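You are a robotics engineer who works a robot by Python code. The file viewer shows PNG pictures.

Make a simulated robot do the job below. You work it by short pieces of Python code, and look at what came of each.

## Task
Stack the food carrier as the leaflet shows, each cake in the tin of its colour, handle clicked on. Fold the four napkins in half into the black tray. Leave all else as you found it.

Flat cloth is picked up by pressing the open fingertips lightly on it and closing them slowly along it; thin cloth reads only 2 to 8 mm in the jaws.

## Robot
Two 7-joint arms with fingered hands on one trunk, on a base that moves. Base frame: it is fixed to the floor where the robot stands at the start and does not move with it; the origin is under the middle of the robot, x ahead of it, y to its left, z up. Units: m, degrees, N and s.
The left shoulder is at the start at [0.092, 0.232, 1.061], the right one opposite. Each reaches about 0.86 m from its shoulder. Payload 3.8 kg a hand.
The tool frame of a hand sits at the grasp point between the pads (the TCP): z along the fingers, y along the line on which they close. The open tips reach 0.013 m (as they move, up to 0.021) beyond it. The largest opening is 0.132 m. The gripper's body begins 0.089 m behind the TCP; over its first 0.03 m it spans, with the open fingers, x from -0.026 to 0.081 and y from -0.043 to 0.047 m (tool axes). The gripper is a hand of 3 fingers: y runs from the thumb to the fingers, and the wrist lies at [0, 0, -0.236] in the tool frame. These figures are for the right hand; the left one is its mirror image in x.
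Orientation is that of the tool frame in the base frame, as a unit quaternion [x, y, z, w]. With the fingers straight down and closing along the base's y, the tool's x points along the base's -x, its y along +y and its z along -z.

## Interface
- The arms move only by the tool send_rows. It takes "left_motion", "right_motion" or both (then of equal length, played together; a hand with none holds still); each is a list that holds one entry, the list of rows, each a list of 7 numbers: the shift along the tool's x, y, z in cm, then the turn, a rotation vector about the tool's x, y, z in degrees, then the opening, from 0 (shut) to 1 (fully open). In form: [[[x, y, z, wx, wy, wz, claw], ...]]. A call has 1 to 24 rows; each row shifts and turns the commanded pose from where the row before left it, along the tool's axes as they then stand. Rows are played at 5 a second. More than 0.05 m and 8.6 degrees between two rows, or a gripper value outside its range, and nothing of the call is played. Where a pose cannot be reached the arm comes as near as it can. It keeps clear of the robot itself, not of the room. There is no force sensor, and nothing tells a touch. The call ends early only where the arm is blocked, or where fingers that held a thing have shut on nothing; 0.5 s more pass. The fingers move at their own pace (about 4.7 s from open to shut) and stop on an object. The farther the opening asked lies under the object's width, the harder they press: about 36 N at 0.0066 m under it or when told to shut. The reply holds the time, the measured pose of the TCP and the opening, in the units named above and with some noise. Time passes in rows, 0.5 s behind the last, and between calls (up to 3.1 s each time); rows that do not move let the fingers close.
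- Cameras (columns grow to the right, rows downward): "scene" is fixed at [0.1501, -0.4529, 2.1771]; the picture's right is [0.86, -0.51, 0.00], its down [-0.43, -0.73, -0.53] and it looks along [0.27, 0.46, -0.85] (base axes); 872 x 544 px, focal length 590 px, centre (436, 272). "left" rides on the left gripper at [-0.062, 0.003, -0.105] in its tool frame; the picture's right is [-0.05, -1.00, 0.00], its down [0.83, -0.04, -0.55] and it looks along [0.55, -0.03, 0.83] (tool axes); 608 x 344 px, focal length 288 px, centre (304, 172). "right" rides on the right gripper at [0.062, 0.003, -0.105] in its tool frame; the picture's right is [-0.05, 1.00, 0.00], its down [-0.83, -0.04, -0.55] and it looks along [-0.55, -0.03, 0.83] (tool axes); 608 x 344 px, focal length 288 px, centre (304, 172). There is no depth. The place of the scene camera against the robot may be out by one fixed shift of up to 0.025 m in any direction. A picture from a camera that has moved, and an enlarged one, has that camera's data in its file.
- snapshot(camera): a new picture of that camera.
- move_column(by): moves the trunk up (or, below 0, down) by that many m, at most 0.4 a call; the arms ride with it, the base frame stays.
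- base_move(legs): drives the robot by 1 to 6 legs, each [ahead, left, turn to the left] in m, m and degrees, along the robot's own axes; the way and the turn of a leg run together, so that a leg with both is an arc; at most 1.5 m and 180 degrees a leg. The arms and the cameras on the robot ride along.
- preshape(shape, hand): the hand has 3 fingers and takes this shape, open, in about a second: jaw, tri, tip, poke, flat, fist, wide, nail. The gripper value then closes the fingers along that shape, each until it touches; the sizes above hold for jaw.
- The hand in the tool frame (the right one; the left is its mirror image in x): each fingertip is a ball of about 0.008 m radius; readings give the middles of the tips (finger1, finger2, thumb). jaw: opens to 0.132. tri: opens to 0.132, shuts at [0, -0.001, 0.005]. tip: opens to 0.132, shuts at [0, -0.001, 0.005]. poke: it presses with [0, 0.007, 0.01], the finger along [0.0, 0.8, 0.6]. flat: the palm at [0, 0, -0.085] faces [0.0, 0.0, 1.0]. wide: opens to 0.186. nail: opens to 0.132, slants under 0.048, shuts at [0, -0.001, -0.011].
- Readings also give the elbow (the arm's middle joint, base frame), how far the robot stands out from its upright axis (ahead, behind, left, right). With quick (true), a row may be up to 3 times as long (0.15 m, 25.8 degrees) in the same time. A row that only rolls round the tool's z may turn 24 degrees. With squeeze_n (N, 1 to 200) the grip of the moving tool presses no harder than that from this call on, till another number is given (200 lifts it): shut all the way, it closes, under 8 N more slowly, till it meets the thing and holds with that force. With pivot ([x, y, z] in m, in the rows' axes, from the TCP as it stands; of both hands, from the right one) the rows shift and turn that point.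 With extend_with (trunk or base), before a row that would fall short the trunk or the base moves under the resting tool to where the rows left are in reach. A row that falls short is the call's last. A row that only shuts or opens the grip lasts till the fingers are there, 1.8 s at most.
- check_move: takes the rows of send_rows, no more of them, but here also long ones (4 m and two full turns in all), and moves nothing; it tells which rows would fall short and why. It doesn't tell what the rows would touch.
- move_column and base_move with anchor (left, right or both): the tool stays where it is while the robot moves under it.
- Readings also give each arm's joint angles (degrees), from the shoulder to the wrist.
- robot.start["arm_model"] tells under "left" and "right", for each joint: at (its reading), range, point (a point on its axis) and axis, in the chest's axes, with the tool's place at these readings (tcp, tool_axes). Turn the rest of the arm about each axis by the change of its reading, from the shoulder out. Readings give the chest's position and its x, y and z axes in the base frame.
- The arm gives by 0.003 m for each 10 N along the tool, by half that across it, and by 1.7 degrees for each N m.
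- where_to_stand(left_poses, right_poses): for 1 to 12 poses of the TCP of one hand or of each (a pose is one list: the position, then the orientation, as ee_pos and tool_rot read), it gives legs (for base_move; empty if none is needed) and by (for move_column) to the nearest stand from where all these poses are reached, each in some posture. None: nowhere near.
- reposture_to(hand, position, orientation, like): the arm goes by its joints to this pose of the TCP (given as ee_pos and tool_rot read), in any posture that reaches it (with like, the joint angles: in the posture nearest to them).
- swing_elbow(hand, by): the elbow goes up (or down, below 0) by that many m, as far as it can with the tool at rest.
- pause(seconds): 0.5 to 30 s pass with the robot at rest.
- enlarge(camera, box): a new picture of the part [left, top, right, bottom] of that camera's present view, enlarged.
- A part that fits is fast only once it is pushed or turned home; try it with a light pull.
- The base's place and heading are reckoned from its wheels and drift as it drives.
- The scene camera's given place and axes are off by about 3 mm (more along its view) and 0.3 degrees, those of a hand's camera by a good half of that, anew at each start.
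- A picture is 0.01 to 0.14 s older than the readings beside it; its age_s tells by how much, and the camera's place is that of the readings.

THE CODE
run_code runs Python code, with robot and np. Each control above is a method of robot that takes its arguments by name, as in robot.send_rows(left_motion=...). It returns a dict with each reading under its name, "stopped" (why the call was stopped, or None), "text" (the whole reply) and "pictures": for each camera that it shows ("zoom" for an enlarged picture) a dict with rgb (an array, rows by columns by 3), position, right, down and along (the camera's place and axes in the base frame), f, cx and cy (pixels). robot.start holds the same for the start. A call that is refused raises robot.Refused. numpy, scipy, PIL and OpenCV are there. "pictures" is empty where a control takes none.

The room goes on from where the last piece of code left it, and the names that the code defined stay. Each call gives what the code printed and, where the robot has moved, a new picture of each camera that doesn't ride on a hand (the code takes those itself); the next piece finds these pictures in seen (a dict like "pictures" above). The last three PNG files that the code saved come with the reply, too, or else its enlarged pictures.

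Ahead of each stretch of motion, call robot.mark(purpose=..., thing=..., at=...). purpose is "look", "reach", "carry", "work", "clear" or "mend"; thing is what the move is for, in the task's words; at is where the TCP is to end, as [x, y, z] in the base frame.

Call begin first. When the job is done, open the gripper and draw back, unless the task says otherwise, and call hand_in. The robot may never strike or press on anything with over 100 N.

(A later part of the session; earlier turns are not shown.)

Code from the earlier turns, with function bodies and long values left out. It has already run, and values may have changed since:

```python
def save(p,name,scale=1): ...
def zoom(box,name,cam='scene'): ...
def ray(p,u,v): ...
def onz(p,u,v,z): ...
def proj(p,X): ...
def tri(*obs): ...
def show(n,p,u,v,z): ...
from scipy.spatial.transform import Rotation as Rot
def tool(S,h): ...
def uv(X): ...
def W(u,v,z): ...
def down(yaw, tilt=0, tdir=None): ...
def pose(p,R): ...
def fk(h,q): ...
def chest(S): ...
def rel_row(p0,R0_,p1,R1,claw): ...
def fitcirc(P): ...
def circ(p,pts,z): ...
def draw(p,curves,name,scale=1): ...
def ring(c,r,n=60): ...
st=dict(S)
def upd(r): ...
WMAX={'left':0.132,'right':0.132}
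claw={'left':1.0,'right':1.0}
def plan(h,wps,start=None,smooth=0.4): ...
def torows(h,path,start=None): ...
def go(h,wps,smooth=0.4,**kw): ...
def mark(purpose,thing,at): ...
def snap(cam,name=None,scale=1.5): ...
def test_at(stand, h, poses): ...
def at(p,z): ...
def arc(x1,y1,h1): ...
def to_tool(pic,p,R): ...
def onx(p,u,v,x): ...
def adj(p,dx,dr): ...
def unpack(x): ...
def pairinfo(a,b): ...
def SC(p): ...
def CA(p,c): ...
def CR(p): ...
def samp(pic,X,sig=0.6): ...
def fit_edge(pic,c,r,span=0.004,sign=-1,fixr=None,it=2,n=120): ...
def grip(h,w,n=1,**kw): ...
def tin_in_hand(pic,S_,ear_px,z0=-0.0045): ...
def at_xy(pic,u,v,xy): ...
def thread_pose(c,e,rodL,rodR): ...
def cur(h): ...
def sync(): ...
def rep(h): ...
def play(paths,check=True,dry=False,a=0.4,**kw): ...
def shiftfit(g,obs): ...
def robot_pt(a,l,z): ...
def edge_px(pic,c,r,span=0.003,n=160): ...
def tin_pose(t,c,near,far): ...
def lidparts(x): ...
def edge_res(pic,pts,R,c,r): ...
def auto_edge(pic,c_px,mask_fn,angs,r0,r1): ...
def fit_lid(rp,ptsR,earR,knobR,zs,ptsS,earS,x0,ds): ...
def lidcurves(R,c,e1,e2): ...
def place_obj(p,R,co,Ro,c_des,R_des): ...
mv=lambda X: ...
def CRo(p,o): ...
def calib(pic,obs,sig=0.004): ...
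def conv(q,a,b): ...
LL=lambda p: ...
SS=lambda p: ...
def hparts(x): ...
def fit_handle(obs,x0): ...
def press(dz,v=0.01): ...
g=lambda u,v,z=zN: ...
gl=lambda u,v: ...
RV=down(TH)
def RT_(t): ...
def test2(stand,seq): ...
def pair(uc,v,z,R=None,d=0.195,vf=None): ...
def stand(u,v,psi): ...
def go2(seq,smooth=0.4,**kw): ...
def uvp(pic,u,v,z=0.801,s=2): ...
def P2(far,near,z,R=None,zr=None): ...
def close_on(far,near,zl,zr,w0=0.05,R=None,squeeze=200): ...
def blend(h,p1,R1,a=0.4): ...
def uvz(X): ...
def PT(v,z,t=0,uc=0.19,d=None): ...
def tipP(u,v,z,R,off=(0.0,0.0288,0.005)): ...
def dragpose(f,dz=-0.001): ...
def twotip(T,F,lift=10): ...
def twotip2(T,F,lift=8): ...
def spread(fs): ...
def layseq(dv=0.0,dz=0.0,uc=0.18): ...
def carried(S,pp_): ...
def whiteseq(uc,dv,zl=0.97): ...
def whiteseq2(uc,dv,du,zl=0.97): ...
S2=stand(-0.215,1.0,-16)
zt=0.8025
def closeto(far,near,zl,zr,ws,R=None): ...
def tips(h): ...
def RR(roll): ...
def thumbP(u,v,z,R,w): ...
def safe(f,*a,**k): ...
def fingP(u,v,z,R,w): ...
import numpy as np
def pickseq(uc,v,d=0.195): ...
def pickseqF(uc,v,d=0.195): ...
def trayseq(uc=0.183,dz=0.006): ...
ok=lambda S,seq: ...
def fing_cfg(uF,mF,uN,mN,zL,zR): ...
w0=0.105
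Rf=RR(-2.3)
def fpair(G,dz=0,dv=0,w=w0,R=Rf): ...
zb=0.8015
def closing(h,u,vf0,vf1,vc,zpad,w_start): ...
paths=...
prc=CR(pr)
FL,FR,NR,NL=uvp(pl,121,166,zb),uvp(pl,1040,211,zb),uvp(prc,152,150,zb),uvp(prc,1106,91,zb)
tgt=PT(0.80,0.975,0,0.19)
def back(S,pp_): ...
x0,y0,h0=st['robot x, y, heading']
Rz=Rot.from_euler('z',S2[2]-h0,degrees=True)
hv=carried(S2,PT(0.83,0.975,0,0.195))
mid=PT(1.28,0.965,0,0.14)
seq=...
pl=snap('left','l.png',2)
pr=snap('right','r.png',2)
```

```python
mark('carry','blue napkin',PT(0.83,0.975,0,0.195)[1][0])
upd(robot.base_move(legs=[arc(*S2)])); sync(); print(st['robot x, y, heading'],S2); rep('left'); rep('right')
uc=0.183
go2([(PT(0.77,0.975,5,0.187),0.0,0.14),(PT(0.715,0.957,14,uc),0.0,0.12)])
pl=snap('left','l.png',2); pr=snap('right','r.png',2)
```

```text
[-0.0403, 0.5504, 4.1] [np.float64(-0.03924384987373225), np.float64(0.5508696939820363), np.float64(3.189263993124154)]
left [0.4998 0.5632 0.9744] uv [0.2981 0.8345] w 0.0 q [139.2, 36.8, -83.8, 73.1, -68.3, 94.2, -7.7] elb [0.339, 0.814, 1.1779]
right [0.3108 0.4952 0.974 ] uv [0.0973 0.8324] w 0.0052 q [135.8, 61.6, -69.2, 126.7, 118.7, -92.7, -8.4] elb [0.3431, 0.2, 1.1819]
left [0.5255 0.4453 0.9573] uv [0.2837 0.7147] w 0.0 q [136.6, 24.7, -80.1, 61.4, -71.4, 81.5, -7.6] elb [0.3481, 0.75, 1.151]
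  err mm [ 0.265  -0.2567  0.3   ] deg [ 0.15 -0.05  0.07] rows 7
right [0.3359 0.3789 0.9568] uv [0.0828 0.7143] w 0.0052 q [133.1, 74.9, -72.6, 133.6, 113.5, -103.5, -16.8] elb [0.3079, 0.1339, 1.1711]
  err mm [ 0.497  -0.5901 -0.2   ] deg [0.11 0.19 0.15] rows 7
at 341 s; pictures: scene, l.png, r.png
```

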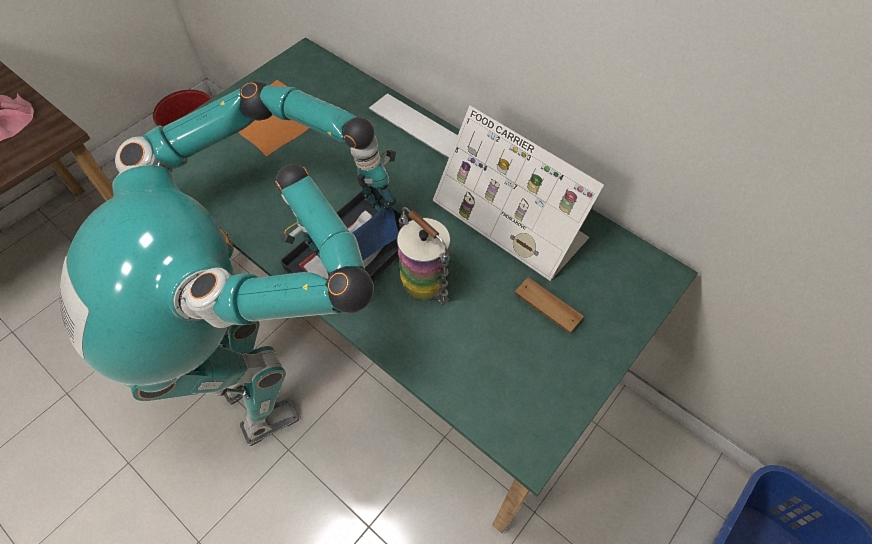

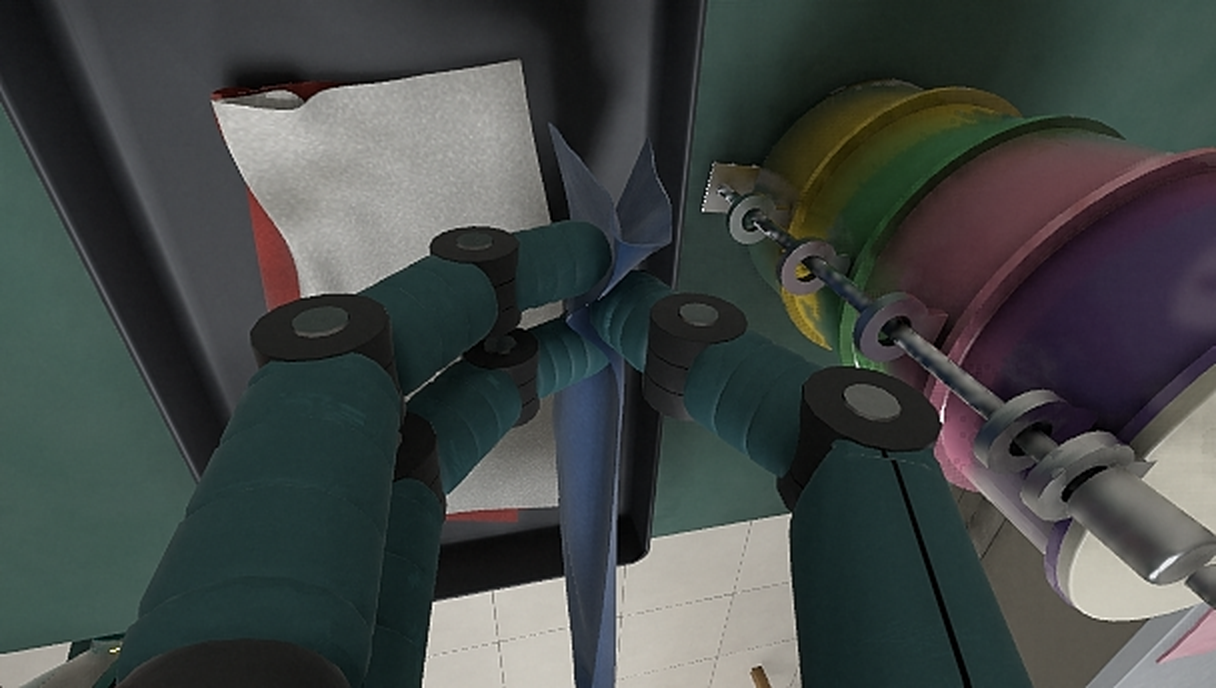

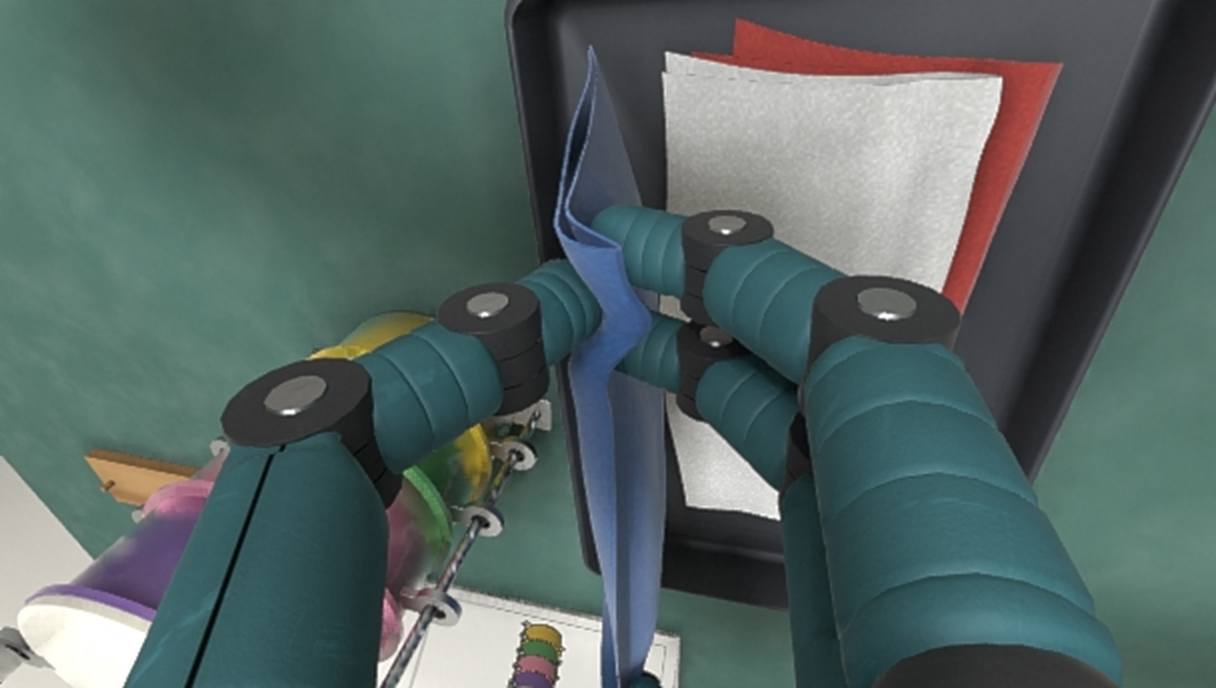

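```python
dH=0.199
lay=[PT(0.69,0.935,20,uc),PT(0.683,0.912,20,uc),PT(0.703,0.902,22,uc),PT(0.732,0.884,25,uc),PT(0.762,0.864,28,uc),PT(0.788,0.848,28,uc)]
mark('carry','blue napkin',lay[-1][1][0])
safe(go2,[(x,0.0,0.06) for x in lay]); print(st['left_width'],st['right_width'])
pl=snap('left','l.png',2); pr=snap('right','r.png',2)
```

```text
left [0.5003 0.514  0.8481] uv [0.2824 0.7878] w 0.0 q [120.8, 46.8, -83.5, 97.2, -84.5, 54.7, 2.0] elb [0.345, 0.8911, 1.0912]
  err mm [ 0.0037 -0.172   0.1   ] deg [ 0.1  -0.19 -0.04] rows 18
right [0.3123 0.4489 0.8483] uv [0.0835 0.7881] w 0.0049 q [132.8, 44.2, -91.5, 131.7, 101.1, -99.2, 8.2] elb [0.38, 0.2888, 1.148]
  err mm [-0.0531  0.1373  0.3   ] deg [-0.02 -0.16 -0.29] rows 18
0.0 0.0049
at 345 s; pictures: scene, l.png, r.png
```

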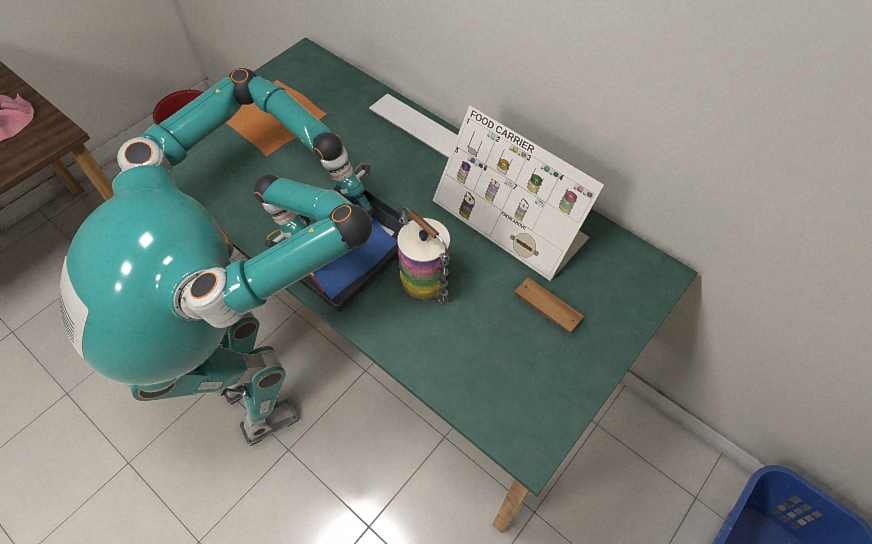

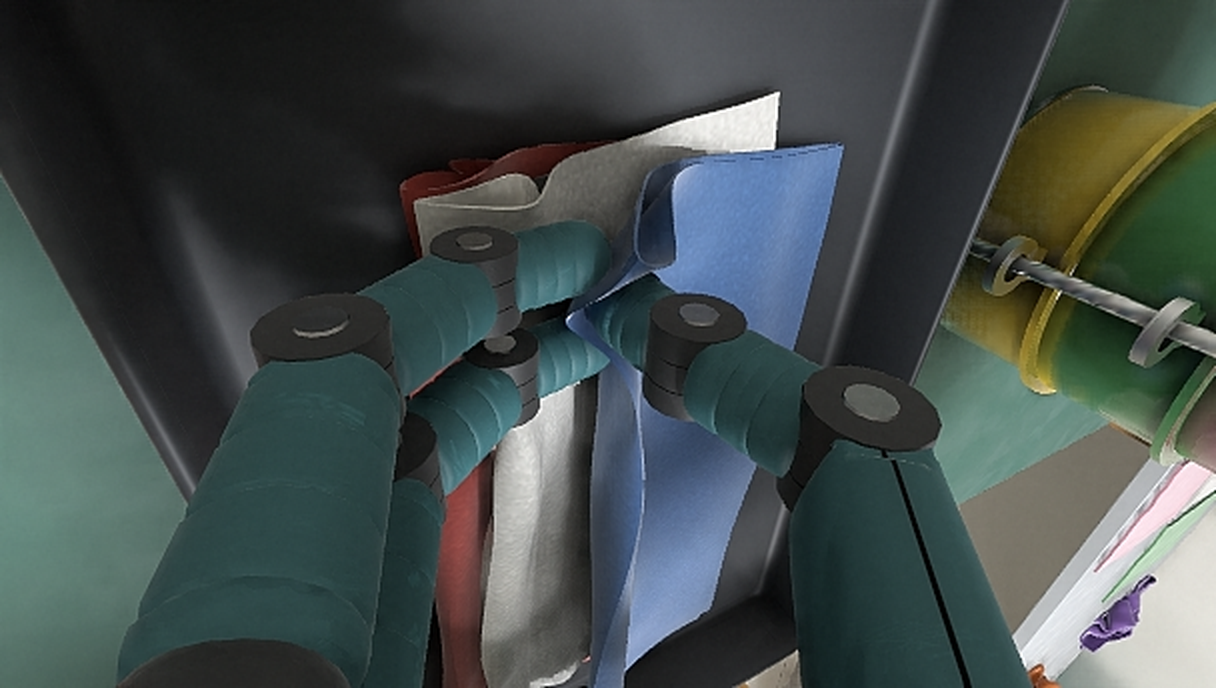

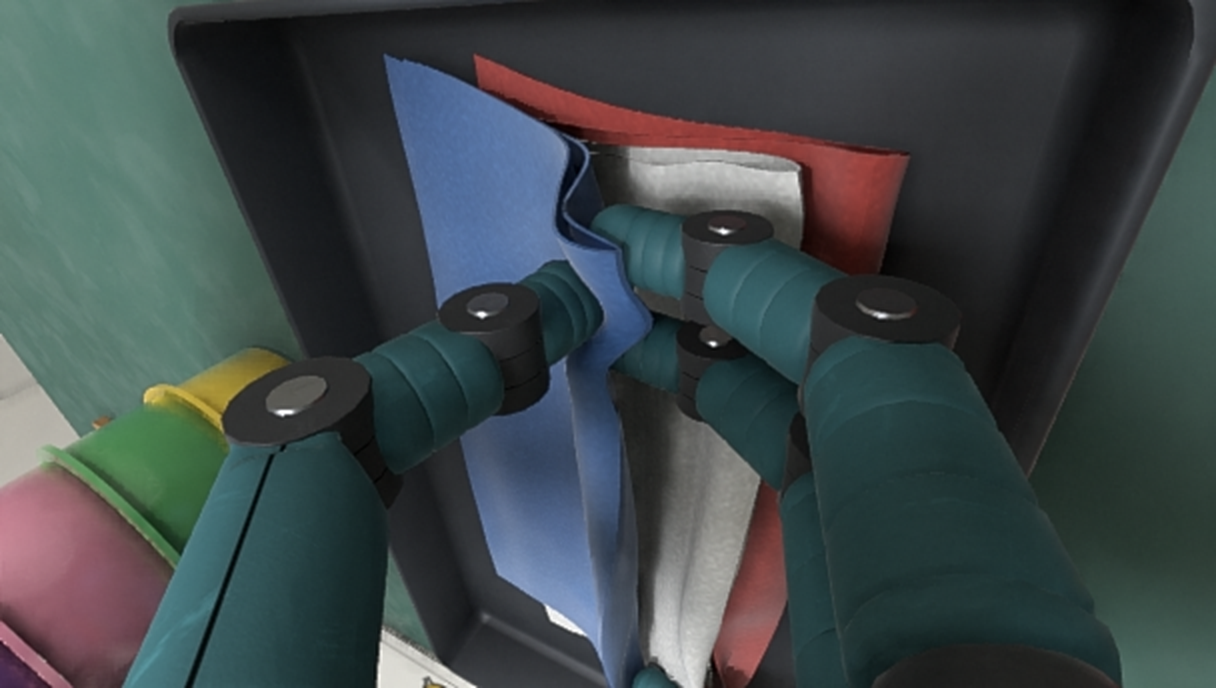

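```python
mark('clear','blue napkin',PT(0.83,0.93,0,uc)[1][0])
def release(v,z):
    A=PT(v,z,28,uc)
    paths={}
    for k,h in enumerate(('left','right')):
        pa=plan(h,[(A[k][0],A[k][1],0.0,0.04)],smooth=0.2)
        pa+=[(A[k][0],A[k][1],w/WMAX[h]) for w in (0.014,0.018,0.022,0.026)]
        paths[h]=pa
    n=max(len(p) for p in paths.values())
    for h in paths: paths[h]=[paths[h][0]]*(n-len(paths[h]))+paths[h]
    safe(play,paths)
    safe(go2,[(PT(v+0.016,z+0.022,24,uc),0.03,0.06),(PT(0.83,0.93,0,uc),0.05,0.14)])
release(0.801,0.850)
pl=snap('left','l.png',2); pr=snap('right','r.png',2)
```

```text
left [0.4962 0.5264 0.8501] uv [0.2827 0.8009] w 0.0263 q [120.5, 49.1, -83.3, 99.3, -84.4, 54.9, 1.8] elb [0.3409, 0.9031, 1.093]
  err mm [ 0.1767 -0.0497  0.1   ] deg [ 0.1  -0.19 -0.04] rows 7
right [0.3089 0.4607 0.8502] uv [0.0842 0.8004] w 0.0252 q [133.3, 41.9, -90.8, 130.4, 101.9, -99.4, 8.7] elb [0.3811, 0.3019, 1.1489]
  err mm [ 0.8199 -0.3404  0.2   ] deg [-0.05 -0.16  0.2 ] rows 7
left [0.4865 0.5548 0.9299] uv [0.2828 0.8309] w 0.0499 q [135.9, 36.9, -85.2, 79.0, -69.9, 89.3, -3.9] elb [0.345, 0.8179, 1.16]
  err mm [ 0.0087  0.9616 -0.1   ] deg [-0.17  0.32  0.15] rows 8
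right [0.2987 0.4886 0.9297] uv [0.0837 0.8301] w 0.0491 q [132.6, 62.2, -72.9, 132.9, 113.8, -87.5, -4.9] elb [0.3472, 0.1938, 1.168]
  err mm [ 0.1519  0.1709 -0.3   ] deg [-0.15  0.21  0.04] rows 8
at 350 s; pictures: scene, l.png, r.png
```

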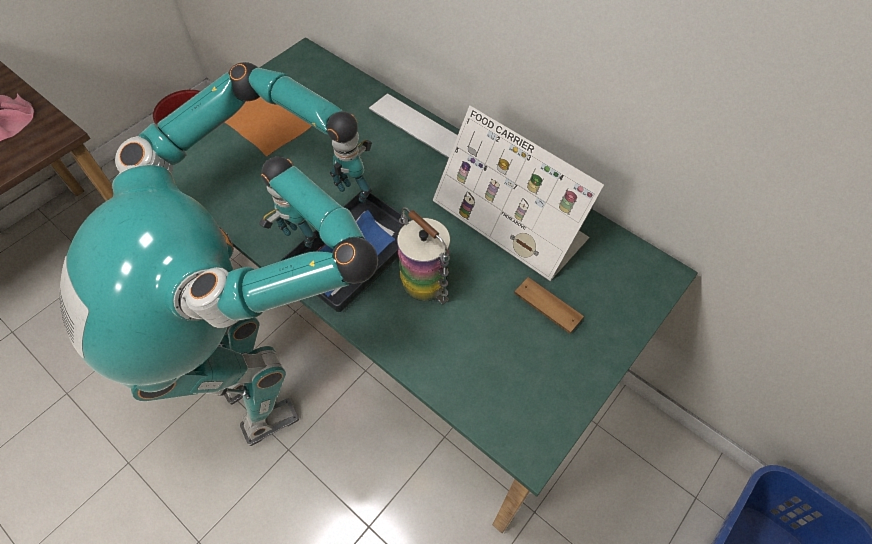

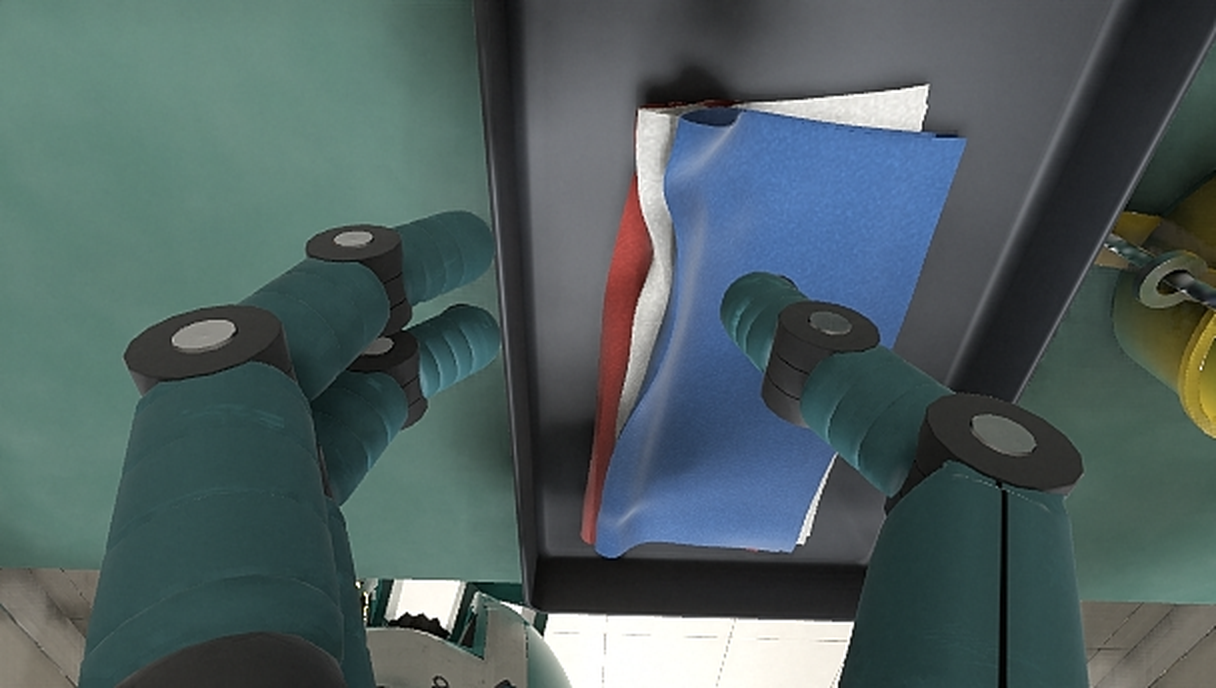

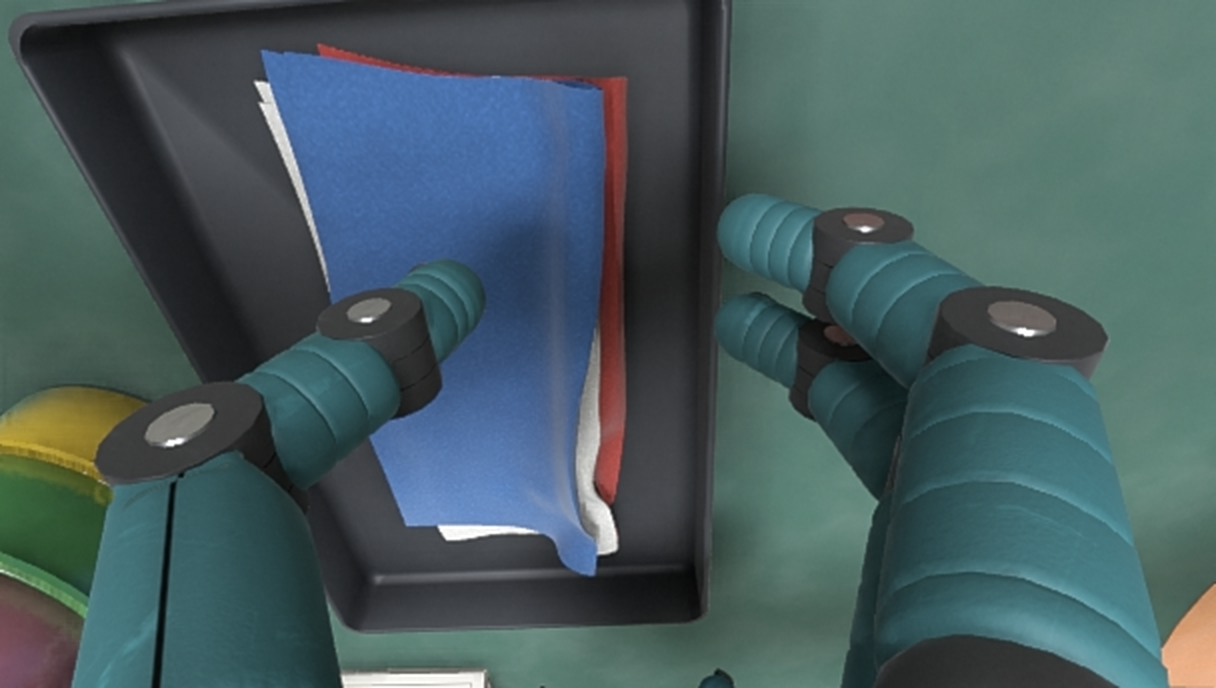

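```python
prc=CR(pr)
for nm,a,b in [('near',(795,552),(261,50)),('far',(966,139),(406,526)),('fold near',(600,555),(602,88)),('fold far',(681,115),(595,575))]:
    X,e=tri((pl,a[0]/2,a[1]/2),(prc,b[0]/2,b[1]/2)); print(nm,uvz(X),e)
def pickseqO(uc,v,d=0.198):
    return [pair(uc,v-0.033,0.91,RV,d),pair(uc,v-0.033,0.815,RV,d),pair(uc,v-0.055,0.815,RV,d),pair(uc,v-0.01,0.815,RV,d),pair(uc-0.005,v-0.015,0.91,RV,d),pair(uc-0.04,v-0.04,0.965,RV,d)]
for S in [(-0.215,1.0,15),(-0.215,1.05,15),(-0.2,1.1,10),(-0.215,1.15,10),(-0.2,1.15,5),(-0.2,1.2,0),(-0.215,1.2,5),(-0.2,1.2,5),(-0.2,1.25,-5),(-0.2,1.15,12)]:
    print(S,[ok(S,pickseqO(0.396+du,1.335+dv)) for du,dv in ((0,0),(0.015,0.015),(0.015,-0.015))])
```

```text
near [0.0414 0.7035 0.8081] [0.0026, 0.0026]
far [0.2934 0.696  0.8096] [0.0001, 0.0001]
fold near [0.0569 0.8252 0.8275] [0.0016, 0.0016]
fold far [0.3025 0.8085 0.8392] [0.0001, 0.0001]
(-0.215, 1.0, 15) [False, False, False]
(-0.215, 1.05, 15) [False, False, False]
(-0.2, 1.1, 10) [False, False, False]
(-0.215, 1.15, 10) [False, False, False]
(-0.2, 1.15, 5) [False, False, False]
(-0.2, 1.2, 0) [True, False, False]
(-0.215, 1.2, 5) [False, False, False]
(-0.2, 1.2, 5) [False, False, False]
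(-0.2, 1.25, -5) [True, True, False]
(-0.2, 1.15, 12) [False, False, False]
at 350 s; pictures: scene
```

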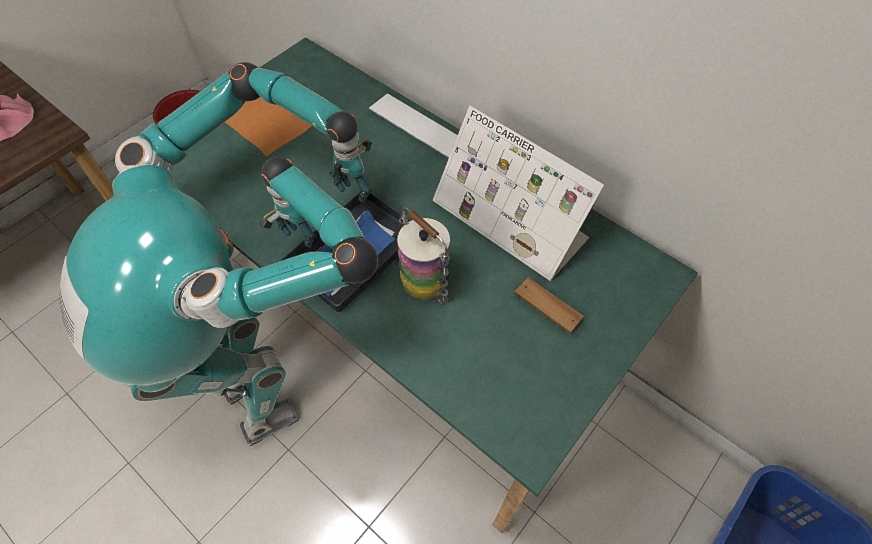

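```python
for S in [(-0.205,1.24,-10),(-0.205,1.27,-16),(-0.205,1.22,-12),(-0.205,1.24,-16),(-0.2,1.2,-8),(-0.195,1.2,-5),(-0.205,1.28,-12)]:
    print(S,[ok(S,pickseqO(0.396+du,1.335+dv)) for du,dv in ((0,0),(0.015,0.015),(0.015,-0.015))], arc(*stand(*S)))
print(st['stands out'])
```

```text
(-0.205, 1.24, -10) [True, True, True] [-0.04157201936653957, 0.23694253687342257, 5.189263993124154]
(-0.205, 1.27, -16) [True, True, True] [-0.061962639210815, 0.2632598120181273, -0.810736006875846]
(-0.205, 1.22, -12) [True, True, True] [-0.04098955737827969, 0.21668851515928844, 3.189263993124154]
(-0.205, 1.24, -16) [True, True, True] [-0.05389768448687313, 0.23436393822677917, -0.810736006875846]
(-0.2, 1.2, -8) [True, True, True] [-0.02449632891298046, 0.1995027880552158, 7.189263993124154]
(-0.195, 1.2, -5) [True, True, True] [-0.014349227517114257, 0.20108568217222747, 10.189263993124154]
(-0.205, 1.28, -12) [True, True, True] [-0.05509444122217385, 0.2750150263861341, 3.189263993124154]
[0.61, 0.28, 0.31, 0.44]
at 350 s; pictures: scene
```

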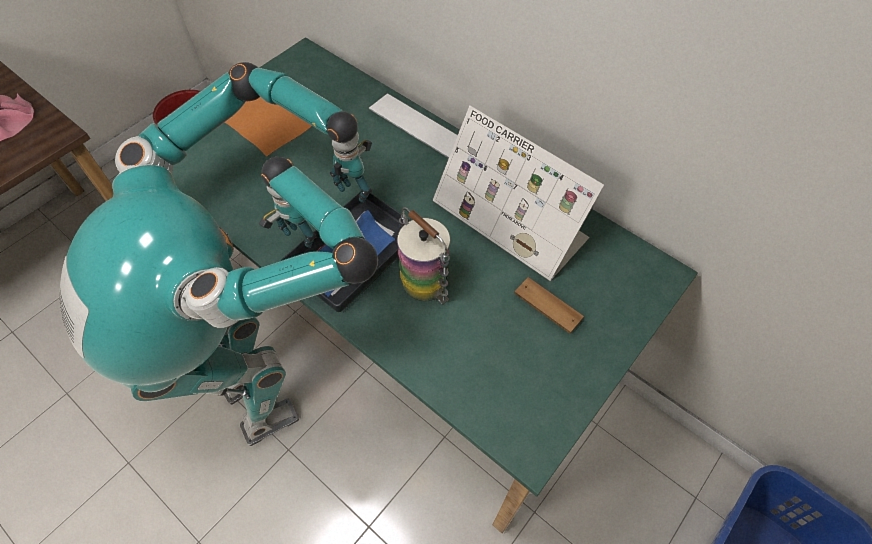

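```python
S4=stand(-0.205,1.22,-12)
hov=pair(0.394,1.305,0.912,RV,0.198)
hv=carried(S4,hov); print([uvz(x[0]) for x in hv], arc(*S4))
mark('reach','orange napkin',hov[1][0])
go2([(hv,0.106,0.22)])
upd(robot.base_move(legs=[arc(*S4)])); sync(); print(st['robot x, y, heading'],S4); rep('left'); rep('right')
pl=snap('left','l.png',2); pr=snap('right','r.png',2)
```

```text
[array([0.4856, 1.0458, 0.912 ]), array([0.2879, 1.0568, 0.912 ])] [-0.04098955737827969, 0.21668851515928844, 3.189263993124154]
left [0.6072 0.8244 0.9113] uv [0.4854 1.0459] w 0.1058 q [126.5, 54.3, -87.6, 55.6, -75.3, 92.9, -49.2] elb [0.3261, 0.9219, 1.126]
  err mm [-0.1315 -0.0021 -0.7   ] deg [0.08 0.24 0.21] rows 9
right [0.4171 0.7702 0.9121] uv [0.2881 1.0571] w 0.1037 q [137.3, 9.3, -79.4, 57.0, 105.6, -91.9, -24.8] elb [0.344, 0.4808, 1.131]
  err mm [0.0983 0.3741 0.1   ] deg [-0.03  0.23 -0.13] rows 9
[-0.096, 0.7576, 7.0] [np.float64(-0.10211120080667868), np.float64(0.7619329456074052), np.float64(7.189263993124154)]
left [0.5312 1.0697 0.9113] uv [0.4943 1.3025] w 0.1058 q [126.6, 54.4, -87.6, 55.7, -75.4, 92.9, -49.0] elb [0.2449, 1.152, 1.126]
right [0.3442 1.0046 0.9118] uv [0.2963 1.3025] w 0.1037 q [137.3, 9.6, -79.4, 57.5, 105.6, -91.7, -24.6] elb [0.2879, 0.7111, 1.1308]
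at 355 s; pictures: scene, l.png, r.png
```

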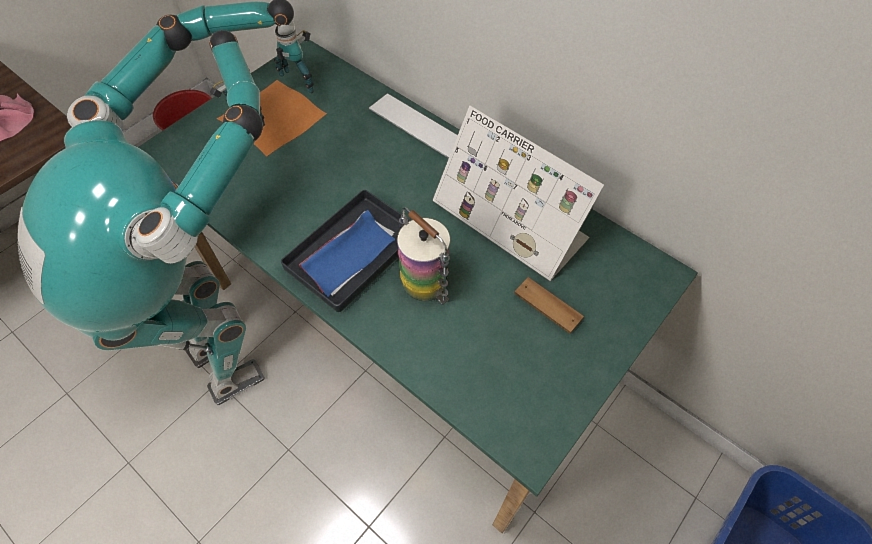

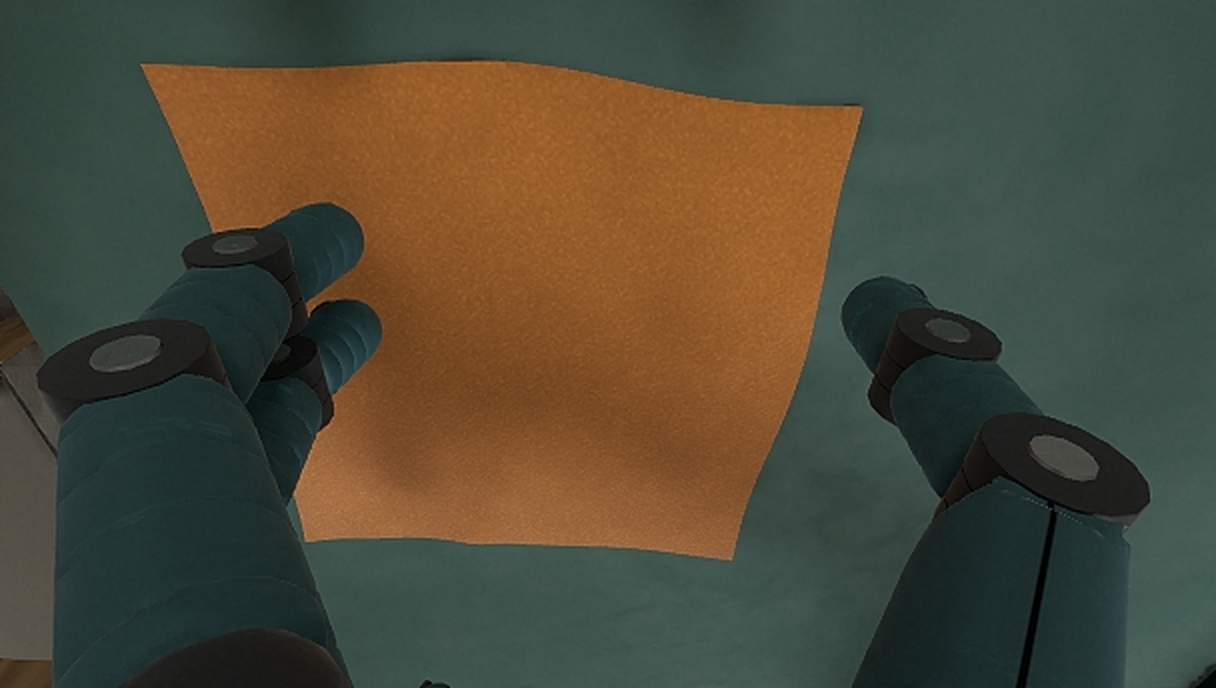

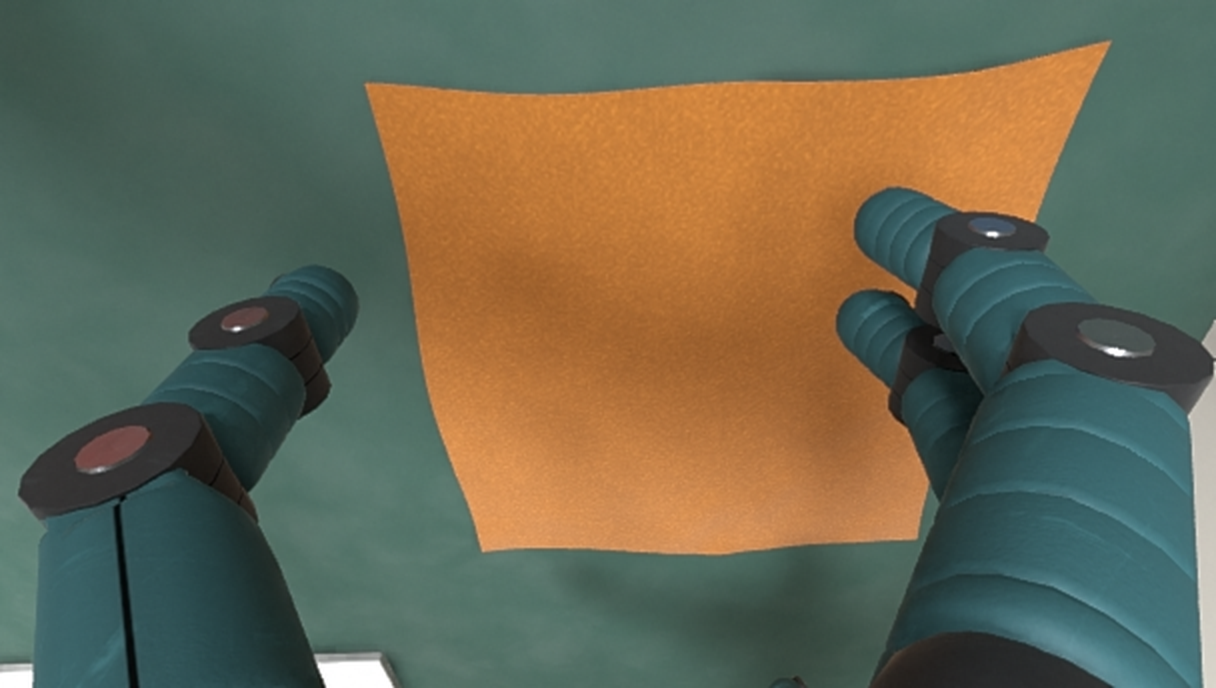

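```python
prc=CR(pr)
for nm,a,b in [('FL',(140,64),(917,539)),('FR',(863,107),(482,552)),('NR',(733,560),(365,83)),('NL',(306,542),(1111,41))]:
    X,e=tri((pl,a[0]/2,a[1]/2),(prc,b[0]/2,b[1]/2)); print(nm,uvz(X),e,uvp(pl,*a,zt),uvp(prc,*b,zt))
print('far mid edge',uvp(pl,505,61,zt),'near mid edge',uvp(prc,735,82,zt))
print('far sides',uvp(pl,176,140,zt),uvp(pl,845,170,zt),'near sides',uvp(prc,392,170,zt),uvp(prc,1065,140,zt))
```

```text
FL [0.5169 1.4626 0.8027] [0.0006, 0.0006] [0.5169 1.462 ] [0.5176 1.4635]
FR [0.5168 1.2144 0.8027] [0.0004, 0.0004] [0.5168 1.2148] [0.5173 1.2139]
NR [0.2645 1.2175 0.8039] [0.0012, 0.0012] [0.2619 1.2156] [0.2646 1.2183]
NL [0.2654 1.4656 0.8038] [0.0005, 0.0005] [0.2641 1.4659] [0.2656 1.4673]
far mid edge [0.5246 1.339 ] near mid edge [0.2713 1.3449]
far sides [0.4921 1.459 ] [0.4947 1.2148] near sides [0.2945 1.2197] [0.2971 1.4642]
at 355 s; pictures: none, as the robot has not moved
```

```python
G=fing_cfg(0.4955,1.337+0.002,0.300,1.342+0.002,0.8113,0.8099)
mark('reach','orange napkin',fpair(G)[1][0])
safe(go2,[(fpair(G,0.016),None,0.15),(fpair(G),None,0.035)],a=0.0,squeeze_n=12)
for h in ('left','right'): print(h,tips(h))
```

```text
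left [0.5304 1.077  0.8195] uv [0.4959 1.3097] w 0.1058 q [117.3, 55.9, -87.3, 60.4, -77.2, 82.5, -48.5] elb [0.2429, 1.1711, 1.082]
  err mm [0.4361 0.0458 0.4763] deg [0.42 0.11 0.04] rows 7
right [0.3435 1.0177 0.8184] uv [0.2999 1.3151] w 0.1037 q [130.6, 3.0, -85.1, 53.2, 101.2, -85.8, -25.1] elb [0.2809, 0.7339, 1.0801]
  err mm [-0.1829  0.2825  0.7763] deg [ 0.16  0.3  -0.08] rows 7
left [array([0.5081, 1.3701, 0.8112]), array([0.4848, 1.3709, 0.8115]), array([0.4963, 1.2474, 0.8177])]
right [array([0.2876, 1.3764, 0.8114]), array([0.3116, 1.3755, 0.8115]), array([0.2997, 1.2528, 0.8167])]
at 357 s; pictures: scene
```

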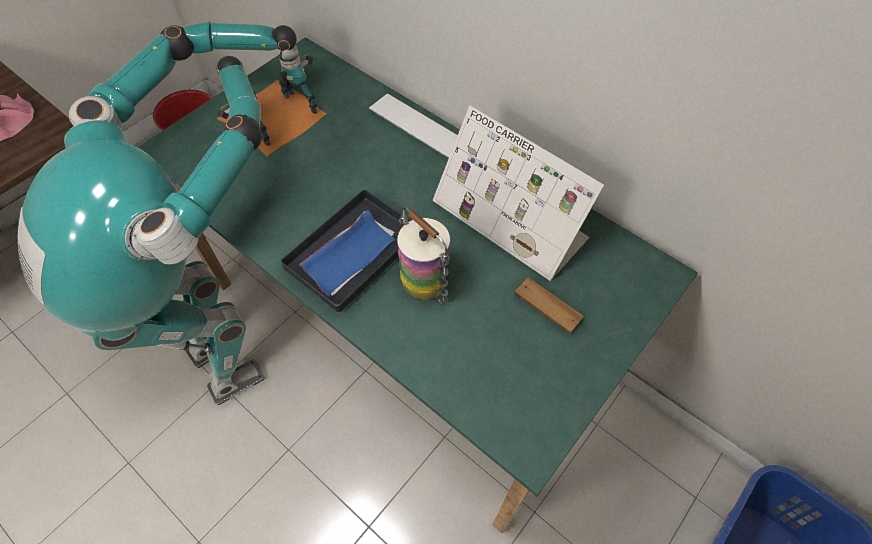

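```python
G['left'][2]=0.8103; G['right'][2]=0.8093
mark('work','orange napkin',fpair(G,0,-0.024)[1][0])
ws=[w0,w0,w0,w0,0.101,0.097,0.093]
paths={h:[(fpair(G,0,-0.004*i,w)[k][0],Rf,(claw[h] if w==w0 else w/WMAX[h])) for i,w in enumerate(ws)] for k,h in enumerate(('left','right'))}
safe(play,paths,a=0.0)
for h in ('left','right'): print(h,tips(h))
pl=snap('left','l.png',2); pr=snap('right','r.png',2)
```

```text
left [0.5356 1.0603 0.819 ] uv [0.4953 1.2922] w 0.0975 q [117.6, 53.5, -87.2, 58.9, -77.3, 82.6, -47.6] elb [0.2488, 1.1601, 1.08]
  err mm [-0.2819  0.3503  1.2171] deg [0.2  0.07 0.04] rows 7
right [0.3492 1.0006 0.818 ] uv [0.2997 1.2971] w 0.0985 q [129.7, 7.1, -85.0, 58.8, 100.5, -85.2, -23.6] elb [0.2949, 0.715, 1.082]
  err mm [-0.4009  0.1869  1.2171] deg [ 0.38  0.33 -0.19] rows 7
left [array([0.5074, 1.3495, 0.8126]), array([0.4835, 1.3489, 0.8119]), array([0.4956, 1.236 , 0.8171])]
right [array([0.2883, 1.3561, 0.8113]), array([0.3119, 1.353 , 0.8113]), array([0.2993, 1.2393, 0.8153])]
at 359 s; pictures: scene, l.png, r.png
```

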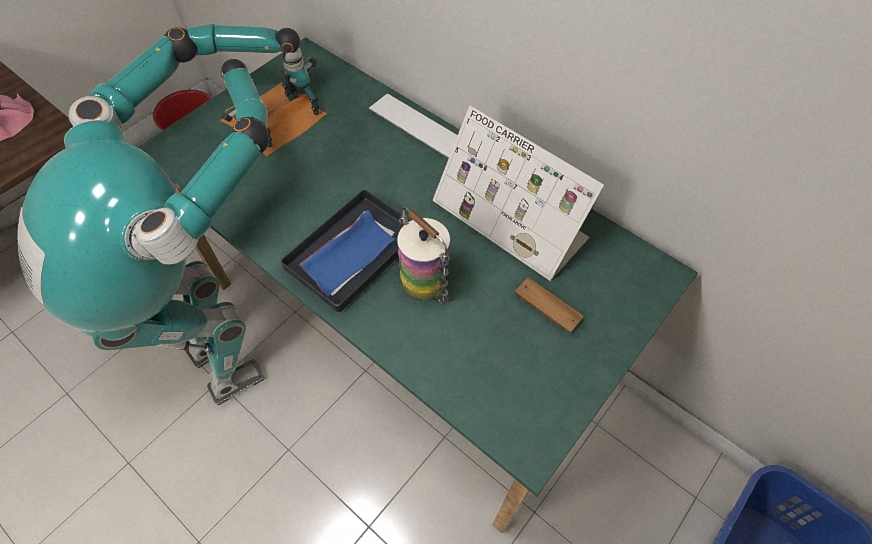

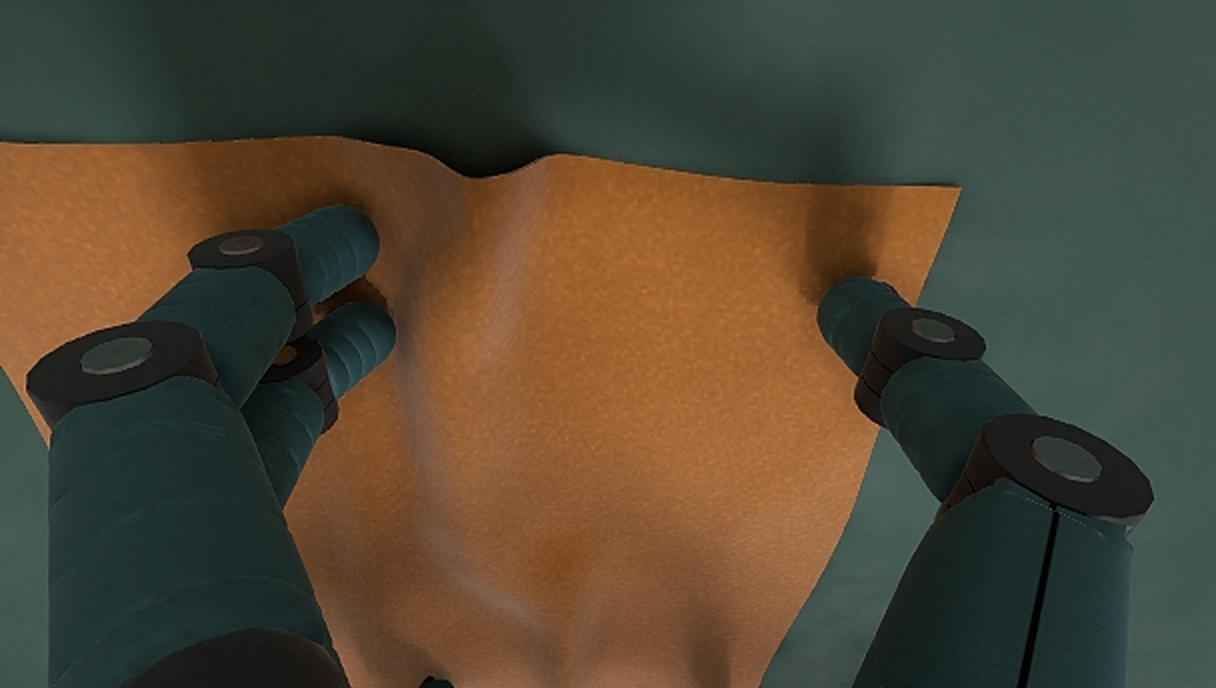

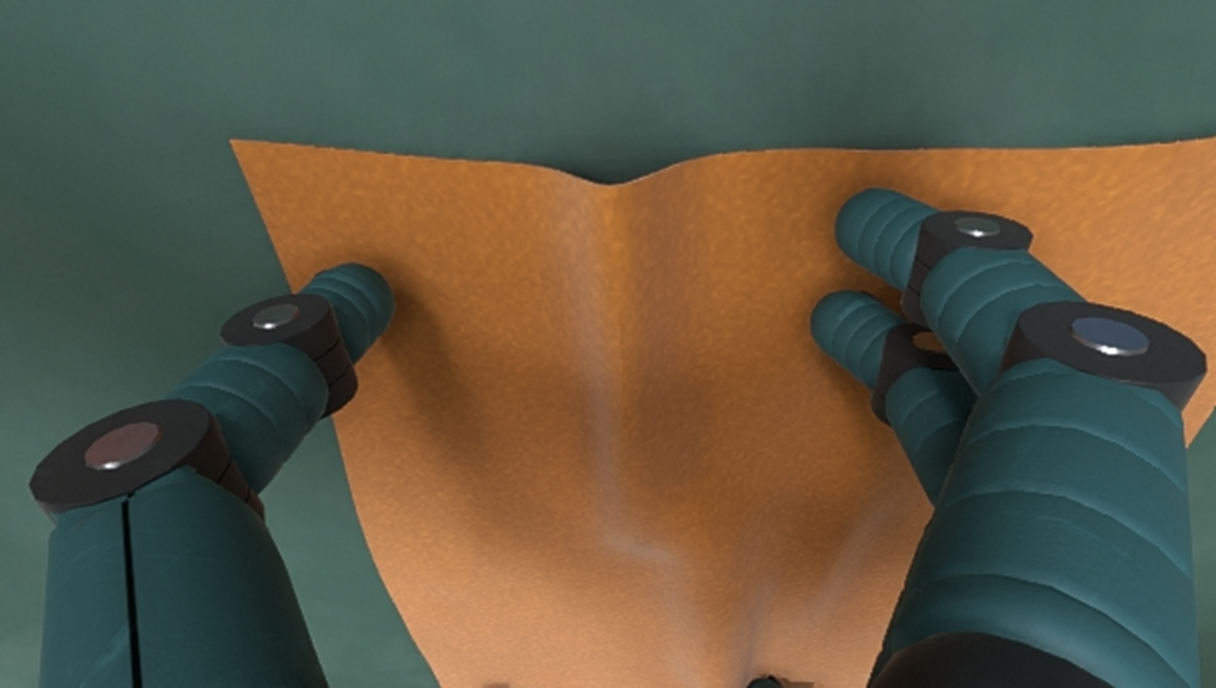

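```python
prc=CR(pr)
print('far: left',uvp(pl,2,368,zt),'right',uvp(pl,962,187,zt),uvp(pl,920,300,zt),'crest',uvp(pl,485,178,0.815),uvp(pl,455,300,0.815))
print('near: right',uvp(prc,229,139,zt),uvp(prc,285,280,zt),'left',uvp(prc,1214,408,zt),'crest',uvp(prc,610,184,0.815),uvp(prc,620,280,0.815))
def closing1(h,u,vf,zpad,w_start,w_end):
    pa=[]
    for w in np.arange(w_start,w_end-1e-6,-0.005):
        hgt=np.interp(w,[0.04,0.08],[0.0,0.002]); R=RR(-np.degrees(np.arctan(hgt/(w+0.017)))+np.interp(w,[0.03,0.05],[0.3,0]))
        z=zpad+np.interp(w,[0.05,0.09],[0.0003,-0.0012])
        pa.append((fingP(u,vf,z,R,w),R,w/WMAX[h]))
    return pa
paths={'left':closing1('left',0.4955,1.348,0.8119,0.089,0.034),'right':closing1('right',0.300,1.354,0.8108,0.089,0.034)}
mark('work','orange napkin',paths['right'][-1][0])
safe(play,paths,a=0.0,squeeze_n=12)
for h in ('left','right'): print(h,tips(h))
pl=snap('left','l.png',2); pr=snap('right','r.png',2)
```

```text
far: left [0.4641 1.4415] right [0.5188 1.2153] [0.4905 1.2145] crest [0.5208 1.3169] [0.4941 1.325 ]
near: right [0.2645 1.2179] [0.2973 1.2176] left [0.3427 1.4487] crest [0.2735 1.2973] [0.2939 1.2983]
left [0.5256 1.0906 0.8172] uv [0.4959 1.3241] w 0.0294 q [117.2, 56.6, -87.9, 60.8, -78.5, 83.4, -48.7] elb [0.241, 1.1742, 1.082]
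  err mm [-0.0198  1.1636 -0.1952] deg [-0.11 -0.06  0.04] rows 12
right [0.3392 1.0309 0.8164] uv [0.3002 1.329 ] w 0.0341 q [129.7, 1.7, -83.4, 51.5, 100.3, -84.8, -25.5] elb [0.2791, 0.739, 1.0741]
  err mm [0.19   0.0558 0.1048] deg [-0.19  0.39 -0.19] rows 12
left [array([0.5074, 1.3407, 0.8142]), array([0.4838, 1.3413, 0.8138]), array([0.4955, 1.3083, 0.8173])]
right [array([0.2881, 1.3541, 0.8121]), array([0.3123, 1.352 , 0.8115]), array([0.3006, 1.3058, 0.8133])]
at 362 s; pictures: scene, l.png, r.png
```

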